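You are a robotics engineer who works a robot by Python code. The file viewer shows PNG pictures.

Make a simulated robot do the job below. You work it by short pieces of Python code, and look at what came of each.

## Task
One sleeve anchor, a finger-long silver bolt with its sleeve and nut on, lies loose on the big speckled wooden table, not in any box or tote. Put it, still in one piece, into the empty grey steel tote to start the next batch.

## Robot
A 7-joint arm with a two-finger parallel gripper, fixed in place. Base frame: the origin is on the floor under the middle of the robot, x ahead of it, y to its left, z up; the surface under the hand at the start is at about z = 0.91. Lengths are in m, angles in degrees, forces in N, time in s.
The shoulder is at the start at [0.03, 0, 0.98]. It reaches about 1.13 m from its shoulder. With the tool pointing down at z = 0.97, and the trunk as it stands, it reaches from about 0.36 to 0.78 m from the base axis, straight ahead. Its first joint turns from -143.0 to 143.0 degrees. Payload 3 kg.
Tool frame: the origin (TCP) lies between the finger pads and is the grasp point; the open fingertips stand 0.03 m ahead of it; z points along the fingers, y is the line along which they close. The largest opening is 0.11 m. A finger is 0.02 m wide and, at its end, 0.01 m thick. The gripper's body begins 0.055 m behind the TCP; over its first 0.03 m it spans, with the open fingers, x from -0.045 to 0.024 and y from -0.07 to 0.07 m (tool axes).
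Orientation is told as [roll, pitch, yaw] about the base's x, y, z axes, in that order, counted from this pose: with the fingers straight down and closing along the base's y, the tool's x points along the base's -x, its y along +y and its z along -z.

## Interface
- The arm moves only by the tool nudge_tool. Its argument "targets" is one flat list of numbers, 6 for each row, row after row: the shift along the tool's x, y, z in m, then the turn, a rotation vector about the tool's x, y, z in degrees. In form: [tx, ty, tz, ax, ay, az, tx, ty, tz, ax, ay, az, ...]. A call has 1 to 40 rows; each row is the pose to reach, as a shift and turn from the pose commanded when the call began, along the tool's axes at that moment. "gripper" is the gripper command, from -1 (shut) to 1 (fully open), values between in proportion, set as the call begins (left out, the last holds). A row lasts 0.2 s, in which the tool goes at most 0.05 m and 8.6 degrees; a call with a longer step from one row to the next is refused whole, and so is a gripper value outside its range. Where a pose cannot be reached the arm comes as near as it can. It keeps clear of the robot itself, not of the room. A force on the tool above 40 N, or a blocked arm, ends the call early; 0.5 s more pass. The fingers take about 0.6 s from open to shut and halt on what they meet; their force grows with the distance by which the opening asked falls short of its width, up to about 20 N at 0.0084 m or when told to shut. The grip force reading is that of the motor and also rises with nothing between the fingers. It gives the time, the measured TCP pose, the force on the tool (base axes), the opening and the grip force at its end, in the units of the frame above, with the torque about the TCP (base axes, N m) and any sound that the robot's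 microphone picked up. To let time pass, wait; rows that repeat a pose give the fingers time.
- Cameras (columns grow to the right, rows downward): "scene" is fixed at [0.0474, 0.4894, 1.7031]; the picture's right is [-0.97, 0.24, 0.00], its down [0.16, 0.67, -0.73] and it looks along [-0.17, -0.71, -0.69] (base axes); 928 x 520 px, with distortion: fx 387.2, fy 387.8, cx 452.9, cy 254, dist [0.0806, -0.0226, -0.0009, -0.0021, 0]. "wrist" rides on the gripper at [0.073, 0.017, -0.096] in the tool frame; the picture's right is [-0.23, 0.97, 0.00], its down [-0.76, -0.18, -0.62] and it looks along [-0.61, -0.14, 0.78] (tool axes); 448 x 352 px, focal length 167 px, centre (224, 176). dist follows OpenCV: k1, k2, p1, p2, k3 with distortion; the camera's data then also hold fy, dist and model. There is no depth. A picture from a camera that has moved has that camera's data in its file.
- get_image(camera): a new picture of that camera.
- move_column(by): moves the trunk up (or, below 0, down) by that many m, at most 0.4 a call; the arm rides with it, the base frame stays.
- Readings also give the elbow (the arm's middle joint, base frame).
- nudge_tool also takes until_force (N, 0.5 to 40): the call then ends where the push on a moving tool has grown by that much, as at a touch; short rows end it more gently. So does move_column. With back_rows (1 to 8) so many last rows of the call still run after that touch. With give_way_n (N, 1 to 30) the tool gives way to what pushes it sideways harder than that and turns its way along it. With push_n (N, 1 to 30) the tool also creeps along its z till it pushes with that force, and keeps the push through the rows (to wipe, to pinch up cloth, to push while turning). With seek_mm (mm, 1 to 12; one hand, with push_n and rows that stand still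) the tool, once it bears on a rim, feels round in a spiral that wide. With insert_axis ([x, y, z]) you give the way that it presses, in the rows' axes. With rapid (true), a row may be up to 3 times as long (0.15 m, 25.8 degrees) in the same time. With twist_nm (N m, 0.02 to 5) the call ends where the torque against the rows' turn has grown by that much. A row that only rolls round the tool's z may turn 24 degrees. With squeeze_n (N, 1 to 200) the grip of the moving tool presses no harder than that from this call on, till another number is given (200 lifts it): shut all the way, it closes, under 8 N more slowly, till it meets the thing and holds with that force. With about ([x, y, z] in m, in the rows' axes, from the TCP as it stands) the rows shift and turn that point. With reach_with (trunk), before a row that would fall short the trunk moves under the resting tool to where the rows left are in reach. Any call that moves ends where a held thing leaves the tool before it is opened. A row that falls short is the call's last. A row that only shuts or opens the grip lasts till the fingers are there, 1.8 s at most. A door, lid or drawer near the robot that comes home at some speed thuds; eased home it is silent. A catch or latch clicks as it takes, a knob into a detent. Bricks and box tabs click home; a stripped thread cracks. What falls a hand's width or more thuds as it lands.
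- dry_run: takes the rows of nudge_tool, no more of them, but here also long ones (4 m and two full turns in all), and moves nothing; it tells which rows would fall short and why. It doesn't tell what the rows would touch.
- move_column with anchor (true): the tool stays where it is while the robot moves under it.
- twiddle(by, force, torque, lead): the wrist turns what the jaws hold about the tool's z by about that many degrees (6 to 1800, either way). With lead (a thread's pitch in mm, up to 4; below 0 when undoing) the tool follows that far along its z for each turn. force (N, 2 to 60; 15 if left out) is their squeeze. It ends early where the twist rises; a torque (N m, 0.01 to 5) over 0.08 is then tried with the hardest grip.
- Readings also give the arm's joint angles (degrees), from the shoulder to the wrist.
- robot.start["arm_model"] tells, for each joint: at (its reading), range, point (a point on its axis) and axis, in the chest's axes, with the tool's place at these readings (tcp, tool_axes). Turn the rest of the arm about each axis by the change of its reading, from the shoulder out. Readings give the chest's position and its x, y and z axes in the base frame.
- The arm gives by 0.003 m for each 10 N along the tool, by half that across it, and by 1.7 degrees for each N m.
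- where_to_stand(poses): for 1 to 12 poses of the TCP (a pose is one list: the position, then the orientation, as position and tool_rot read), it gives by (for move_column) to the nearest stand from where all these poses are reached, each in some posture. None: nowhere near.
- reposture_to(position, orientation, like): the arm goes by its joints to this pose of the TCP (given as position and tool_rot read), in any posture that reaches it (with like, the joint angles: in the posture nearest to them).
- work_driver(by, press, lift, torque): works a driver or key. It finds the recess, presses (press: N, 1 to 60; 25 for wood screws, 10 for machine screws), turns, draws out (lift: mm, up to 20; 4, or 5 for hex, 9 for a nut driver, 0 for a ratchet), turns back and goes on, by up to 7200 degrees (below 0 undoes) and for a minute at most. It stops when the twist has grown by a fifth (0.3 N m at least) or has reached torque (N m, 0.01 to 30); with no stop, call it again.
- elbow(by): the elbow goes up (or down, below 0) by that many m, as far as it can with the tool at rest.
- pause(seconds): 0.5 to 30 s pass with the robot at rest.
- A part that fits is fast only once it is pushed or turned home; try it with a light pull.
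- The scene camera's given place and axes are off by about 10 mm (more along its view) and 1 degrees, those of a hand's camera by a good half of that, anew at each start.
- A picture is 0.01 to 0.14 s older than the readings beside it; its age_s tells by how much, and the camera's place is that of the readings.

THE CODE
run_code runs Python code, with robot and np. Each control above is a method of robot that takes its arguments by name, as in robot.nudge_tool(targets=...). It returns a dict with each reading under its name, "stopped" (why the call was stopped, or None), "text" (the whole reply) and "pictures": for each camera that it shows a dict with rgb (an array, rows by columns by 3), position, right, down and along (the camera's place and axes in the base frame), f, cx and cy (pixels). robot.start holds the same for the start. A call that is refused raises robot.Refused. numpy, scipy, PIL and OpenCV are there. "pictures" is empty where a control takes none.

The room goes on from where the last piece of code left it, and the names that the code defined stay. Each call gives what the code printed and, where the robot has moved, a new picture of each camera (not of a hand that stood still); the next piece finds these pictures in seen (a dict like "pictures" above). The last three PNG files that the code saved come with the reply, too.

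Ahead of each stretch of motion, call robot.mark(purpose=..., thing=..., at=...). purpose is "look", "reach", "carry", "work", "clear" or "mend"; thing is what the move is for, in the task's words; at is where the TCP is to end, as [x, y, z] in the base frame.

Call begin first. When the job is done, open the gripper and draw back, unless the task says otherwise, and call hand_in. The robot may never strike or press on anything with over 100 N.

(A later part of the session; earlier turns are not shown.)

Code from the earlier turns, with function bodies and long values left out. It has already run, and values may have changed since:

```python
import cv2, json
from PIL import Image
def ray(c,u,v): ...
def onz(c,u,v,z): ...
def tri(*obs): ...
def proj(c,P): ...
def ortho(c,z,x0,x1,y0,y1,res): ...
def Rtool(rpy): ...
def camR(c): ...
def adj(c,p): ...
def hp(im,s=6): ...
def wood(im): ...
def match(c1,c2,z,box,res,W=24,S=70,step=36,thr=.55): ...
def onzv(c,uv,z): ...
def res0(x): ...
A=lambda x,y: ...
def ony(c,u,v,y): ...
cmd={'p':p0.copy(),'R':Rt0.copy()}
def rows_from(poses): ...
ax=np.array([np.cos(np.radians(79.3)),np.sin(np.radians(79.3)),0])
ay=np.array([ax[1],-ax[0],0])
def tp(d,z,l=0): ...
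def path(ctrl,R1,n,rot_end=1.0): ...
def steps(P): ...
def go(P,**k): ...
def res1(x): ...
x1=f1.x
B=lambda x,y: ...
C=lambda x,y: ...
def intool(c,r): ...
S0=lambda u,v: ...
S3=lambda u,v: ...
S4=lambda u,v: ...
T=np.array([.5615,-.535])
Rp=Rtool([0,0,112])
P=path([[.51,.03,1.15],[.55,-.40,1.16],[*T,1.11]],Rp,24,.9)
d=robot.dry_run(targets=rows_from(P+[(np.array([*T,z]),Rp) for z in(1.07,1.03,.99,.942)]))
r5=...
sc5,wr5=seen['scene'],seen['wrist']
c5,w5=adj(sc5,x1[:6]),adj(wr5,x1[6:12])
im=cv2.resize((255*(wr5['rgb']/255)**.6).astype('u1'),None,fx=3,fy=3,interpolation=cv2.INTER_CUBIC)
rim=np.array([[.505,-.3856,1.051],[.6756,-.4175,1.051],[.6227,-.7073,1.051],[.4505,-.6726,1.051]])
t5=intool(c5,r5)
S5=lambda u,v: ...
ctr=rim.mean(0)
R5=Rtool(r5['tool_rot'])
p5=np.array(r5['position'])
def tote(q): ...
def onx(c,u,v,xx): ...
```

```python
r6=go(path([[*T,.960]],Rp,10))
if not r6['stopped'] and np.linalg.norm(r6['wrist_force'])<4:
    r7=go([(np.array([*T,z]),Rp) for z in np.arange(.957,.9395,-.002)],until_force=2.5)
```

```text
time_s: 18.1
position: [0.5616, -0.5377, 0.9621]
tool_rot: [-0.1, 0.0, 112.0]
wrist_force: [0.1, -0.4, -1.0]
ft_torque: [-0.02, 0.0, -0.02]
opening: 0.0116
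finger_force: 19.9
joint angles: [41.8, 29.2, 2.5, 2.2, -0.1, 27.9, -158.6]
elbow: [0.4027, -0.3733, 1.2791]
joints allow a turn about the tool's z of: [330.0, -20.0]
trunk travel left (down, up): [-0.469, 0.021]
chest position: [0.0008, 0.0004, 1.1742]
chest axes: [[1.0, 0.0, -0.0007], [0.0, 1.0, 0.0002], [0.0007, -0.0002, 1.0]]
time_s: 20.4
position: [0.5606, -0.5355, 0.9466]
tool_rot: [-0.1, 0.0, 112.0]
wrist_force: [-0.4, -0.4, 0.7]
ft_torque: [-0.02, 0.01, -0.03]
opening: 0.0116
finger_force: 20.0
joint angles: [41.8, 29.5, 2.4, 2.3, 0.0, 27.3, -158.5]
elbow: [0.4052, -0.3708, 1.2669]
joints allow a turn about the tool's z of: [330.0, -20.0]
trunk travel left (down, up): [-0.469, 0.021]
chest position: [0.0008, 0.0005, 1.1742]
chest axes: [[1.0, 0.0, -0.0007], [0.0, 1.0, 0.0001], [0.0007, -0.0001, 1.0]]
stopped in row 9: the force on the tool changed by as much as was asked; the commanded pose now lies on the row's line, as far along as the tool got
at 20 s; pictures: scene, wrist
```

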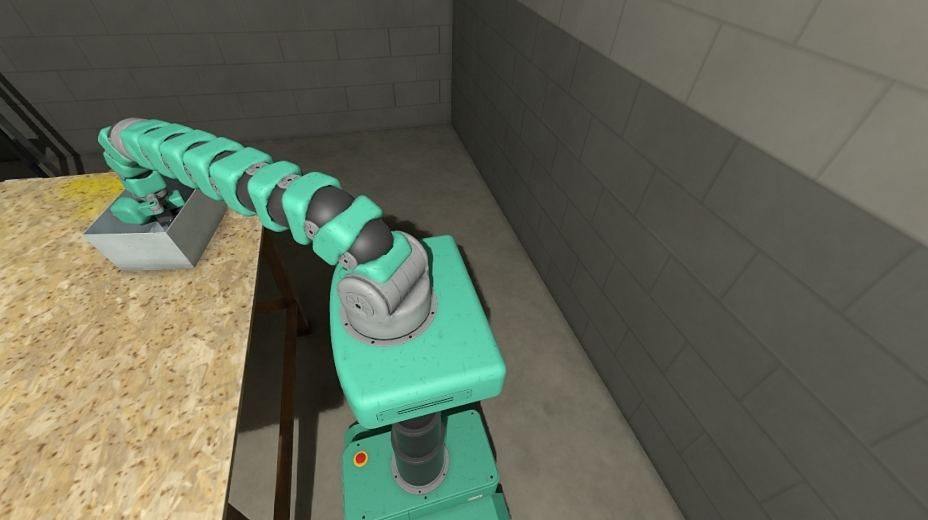

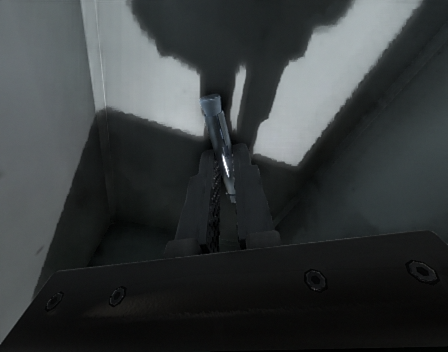

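```python
robot.mark(purpose='clear',thing='sleeve anchor',at=[.552,-.525,1.14])
r8=go([(cmd['p'],cmd['R'])],gripper=-0.3)
P=path([[*T,1.06],[*T,1.11],[.552,-.525,1.14]],Rp,11)
d=robot.dry_run(targets=rows_from(P));print(d['text'])
if 'every row' in d['text'] and r8['opening']>.03:
    r9=go(P)
```

```text
time_s: 21.1
position: [0.5611, -0.5357, 0.9459]
tool_rot: [-0.1, 0.0, 111.8]
wrist_force: [0.5, 0.5, -0.5]
mean force: [0.0, 0.07, -0.13]
ft_torque: [0.0, 0.02, 0.02]
opening: 0.0387
finger_force: 0.0
joint angles: [41.8, 29.6, 2.4, 2.2, 0.0, 27.4, -158.4]
elbow: [0.4085, -0.3733, 1.2684]
joints allow a turn about the tool's z of: [330.0, -20.0]
trunk travel left (down, up): [-0.469, 0.021]
chest position: [0.0008, 0.0005, 1.1742]
chest axes: [[1.0, 0.0, -0.0007], [0.0, 1.0, 0.0001], [0.0007, -0.0001, 1.0]]
every row is in reach
time_s: 23.7
position: [0.5528, -0.5242, 1.1398]
tool_rot: [-0.1, 0.1, 111.8]
wrist_force: [0.0, 0.7, -0.5]
ft_torque: [-0.01, 0.03, -0.01]
opening: 0.0387
finger_force: 0.0
joint angles: [42.5, 24.5, 1.8, 1.4, -1.0, 33.5, -157.8]
elbow: [0.3858, -0.3548, 1.3994]
joints allow a turn about the tool's z of: [330.0, -20.0]
trunk travel left (down, up): [-0.469, 0.021]
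chest position: [0.0008, 0.0004, 1.1742]
chest axes: [[1.0, 0.0, -0.0007], [0.0, 1.0, 0.0002], [0.0007, -0.0002, 1.0]]
at 24 s; pictures: scene, wrist
```

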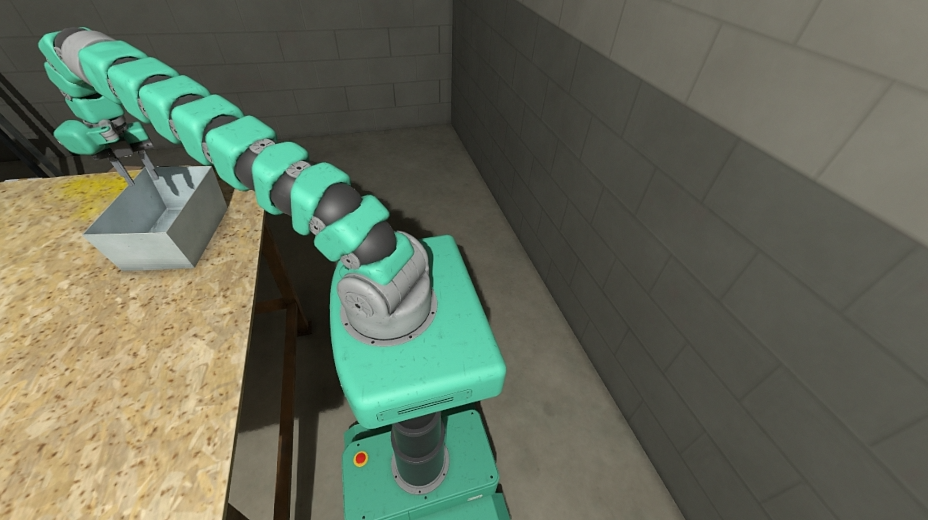

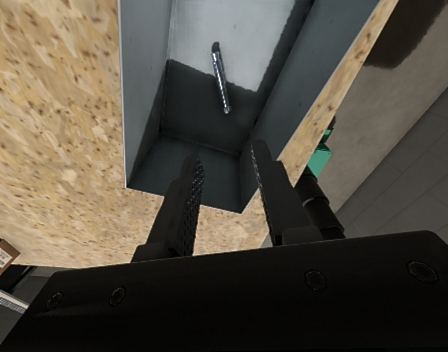

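```python
w9=adj(seen['wrist'],x1[:6]*0+x1[6:12])
print(onz(w9,127,187,1.051),onz(w9,242,213,1.051),onz(w9,216,52,.921),onz(w9,227,112,.921))
Image.fromarray(w9['rgb'][30:130,170:270]).point(lambda v:int(255*(v/255)**0.7)).resize((900,900),Image.BICUBIC).save('a.png')
```

```text
[ 0.6736 -0.4203  1.051 ] [ 0.5058 -0.3901  1.051 ] [ 0.5756 -0.5797  0.921 ] [ 0.5464 -0.4987  0.921 ]
at 24 s; pictures: a.png
```

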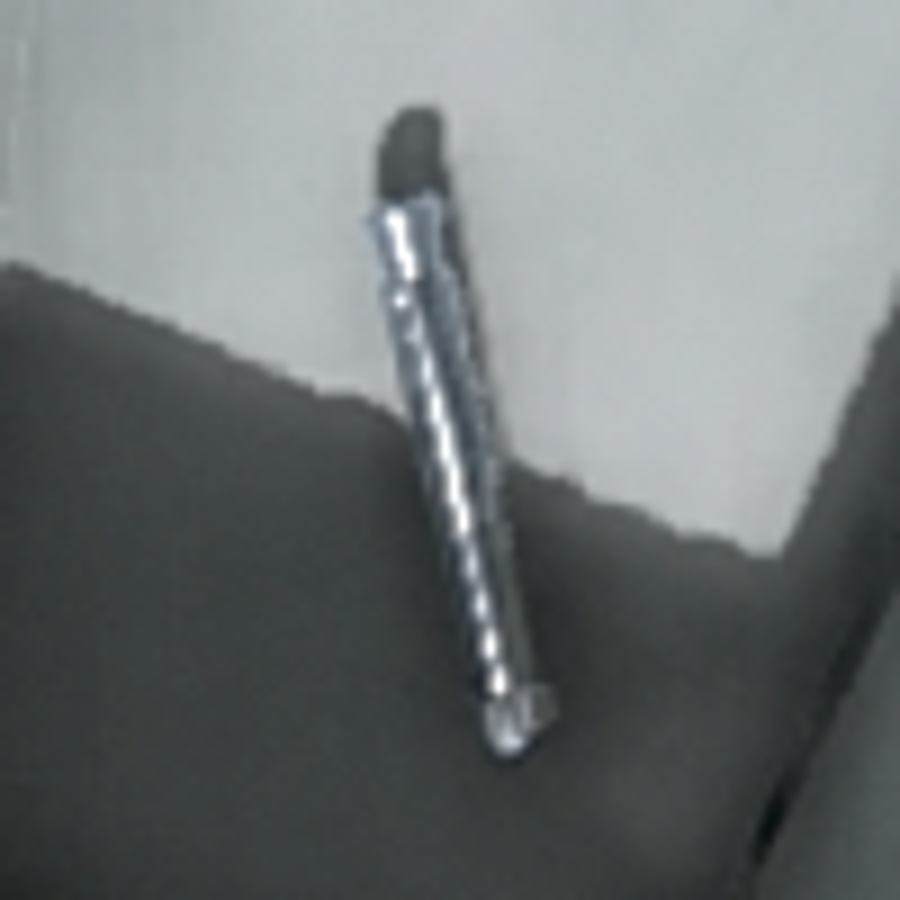

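Request:
hand_in()

```text
Handed in.
```

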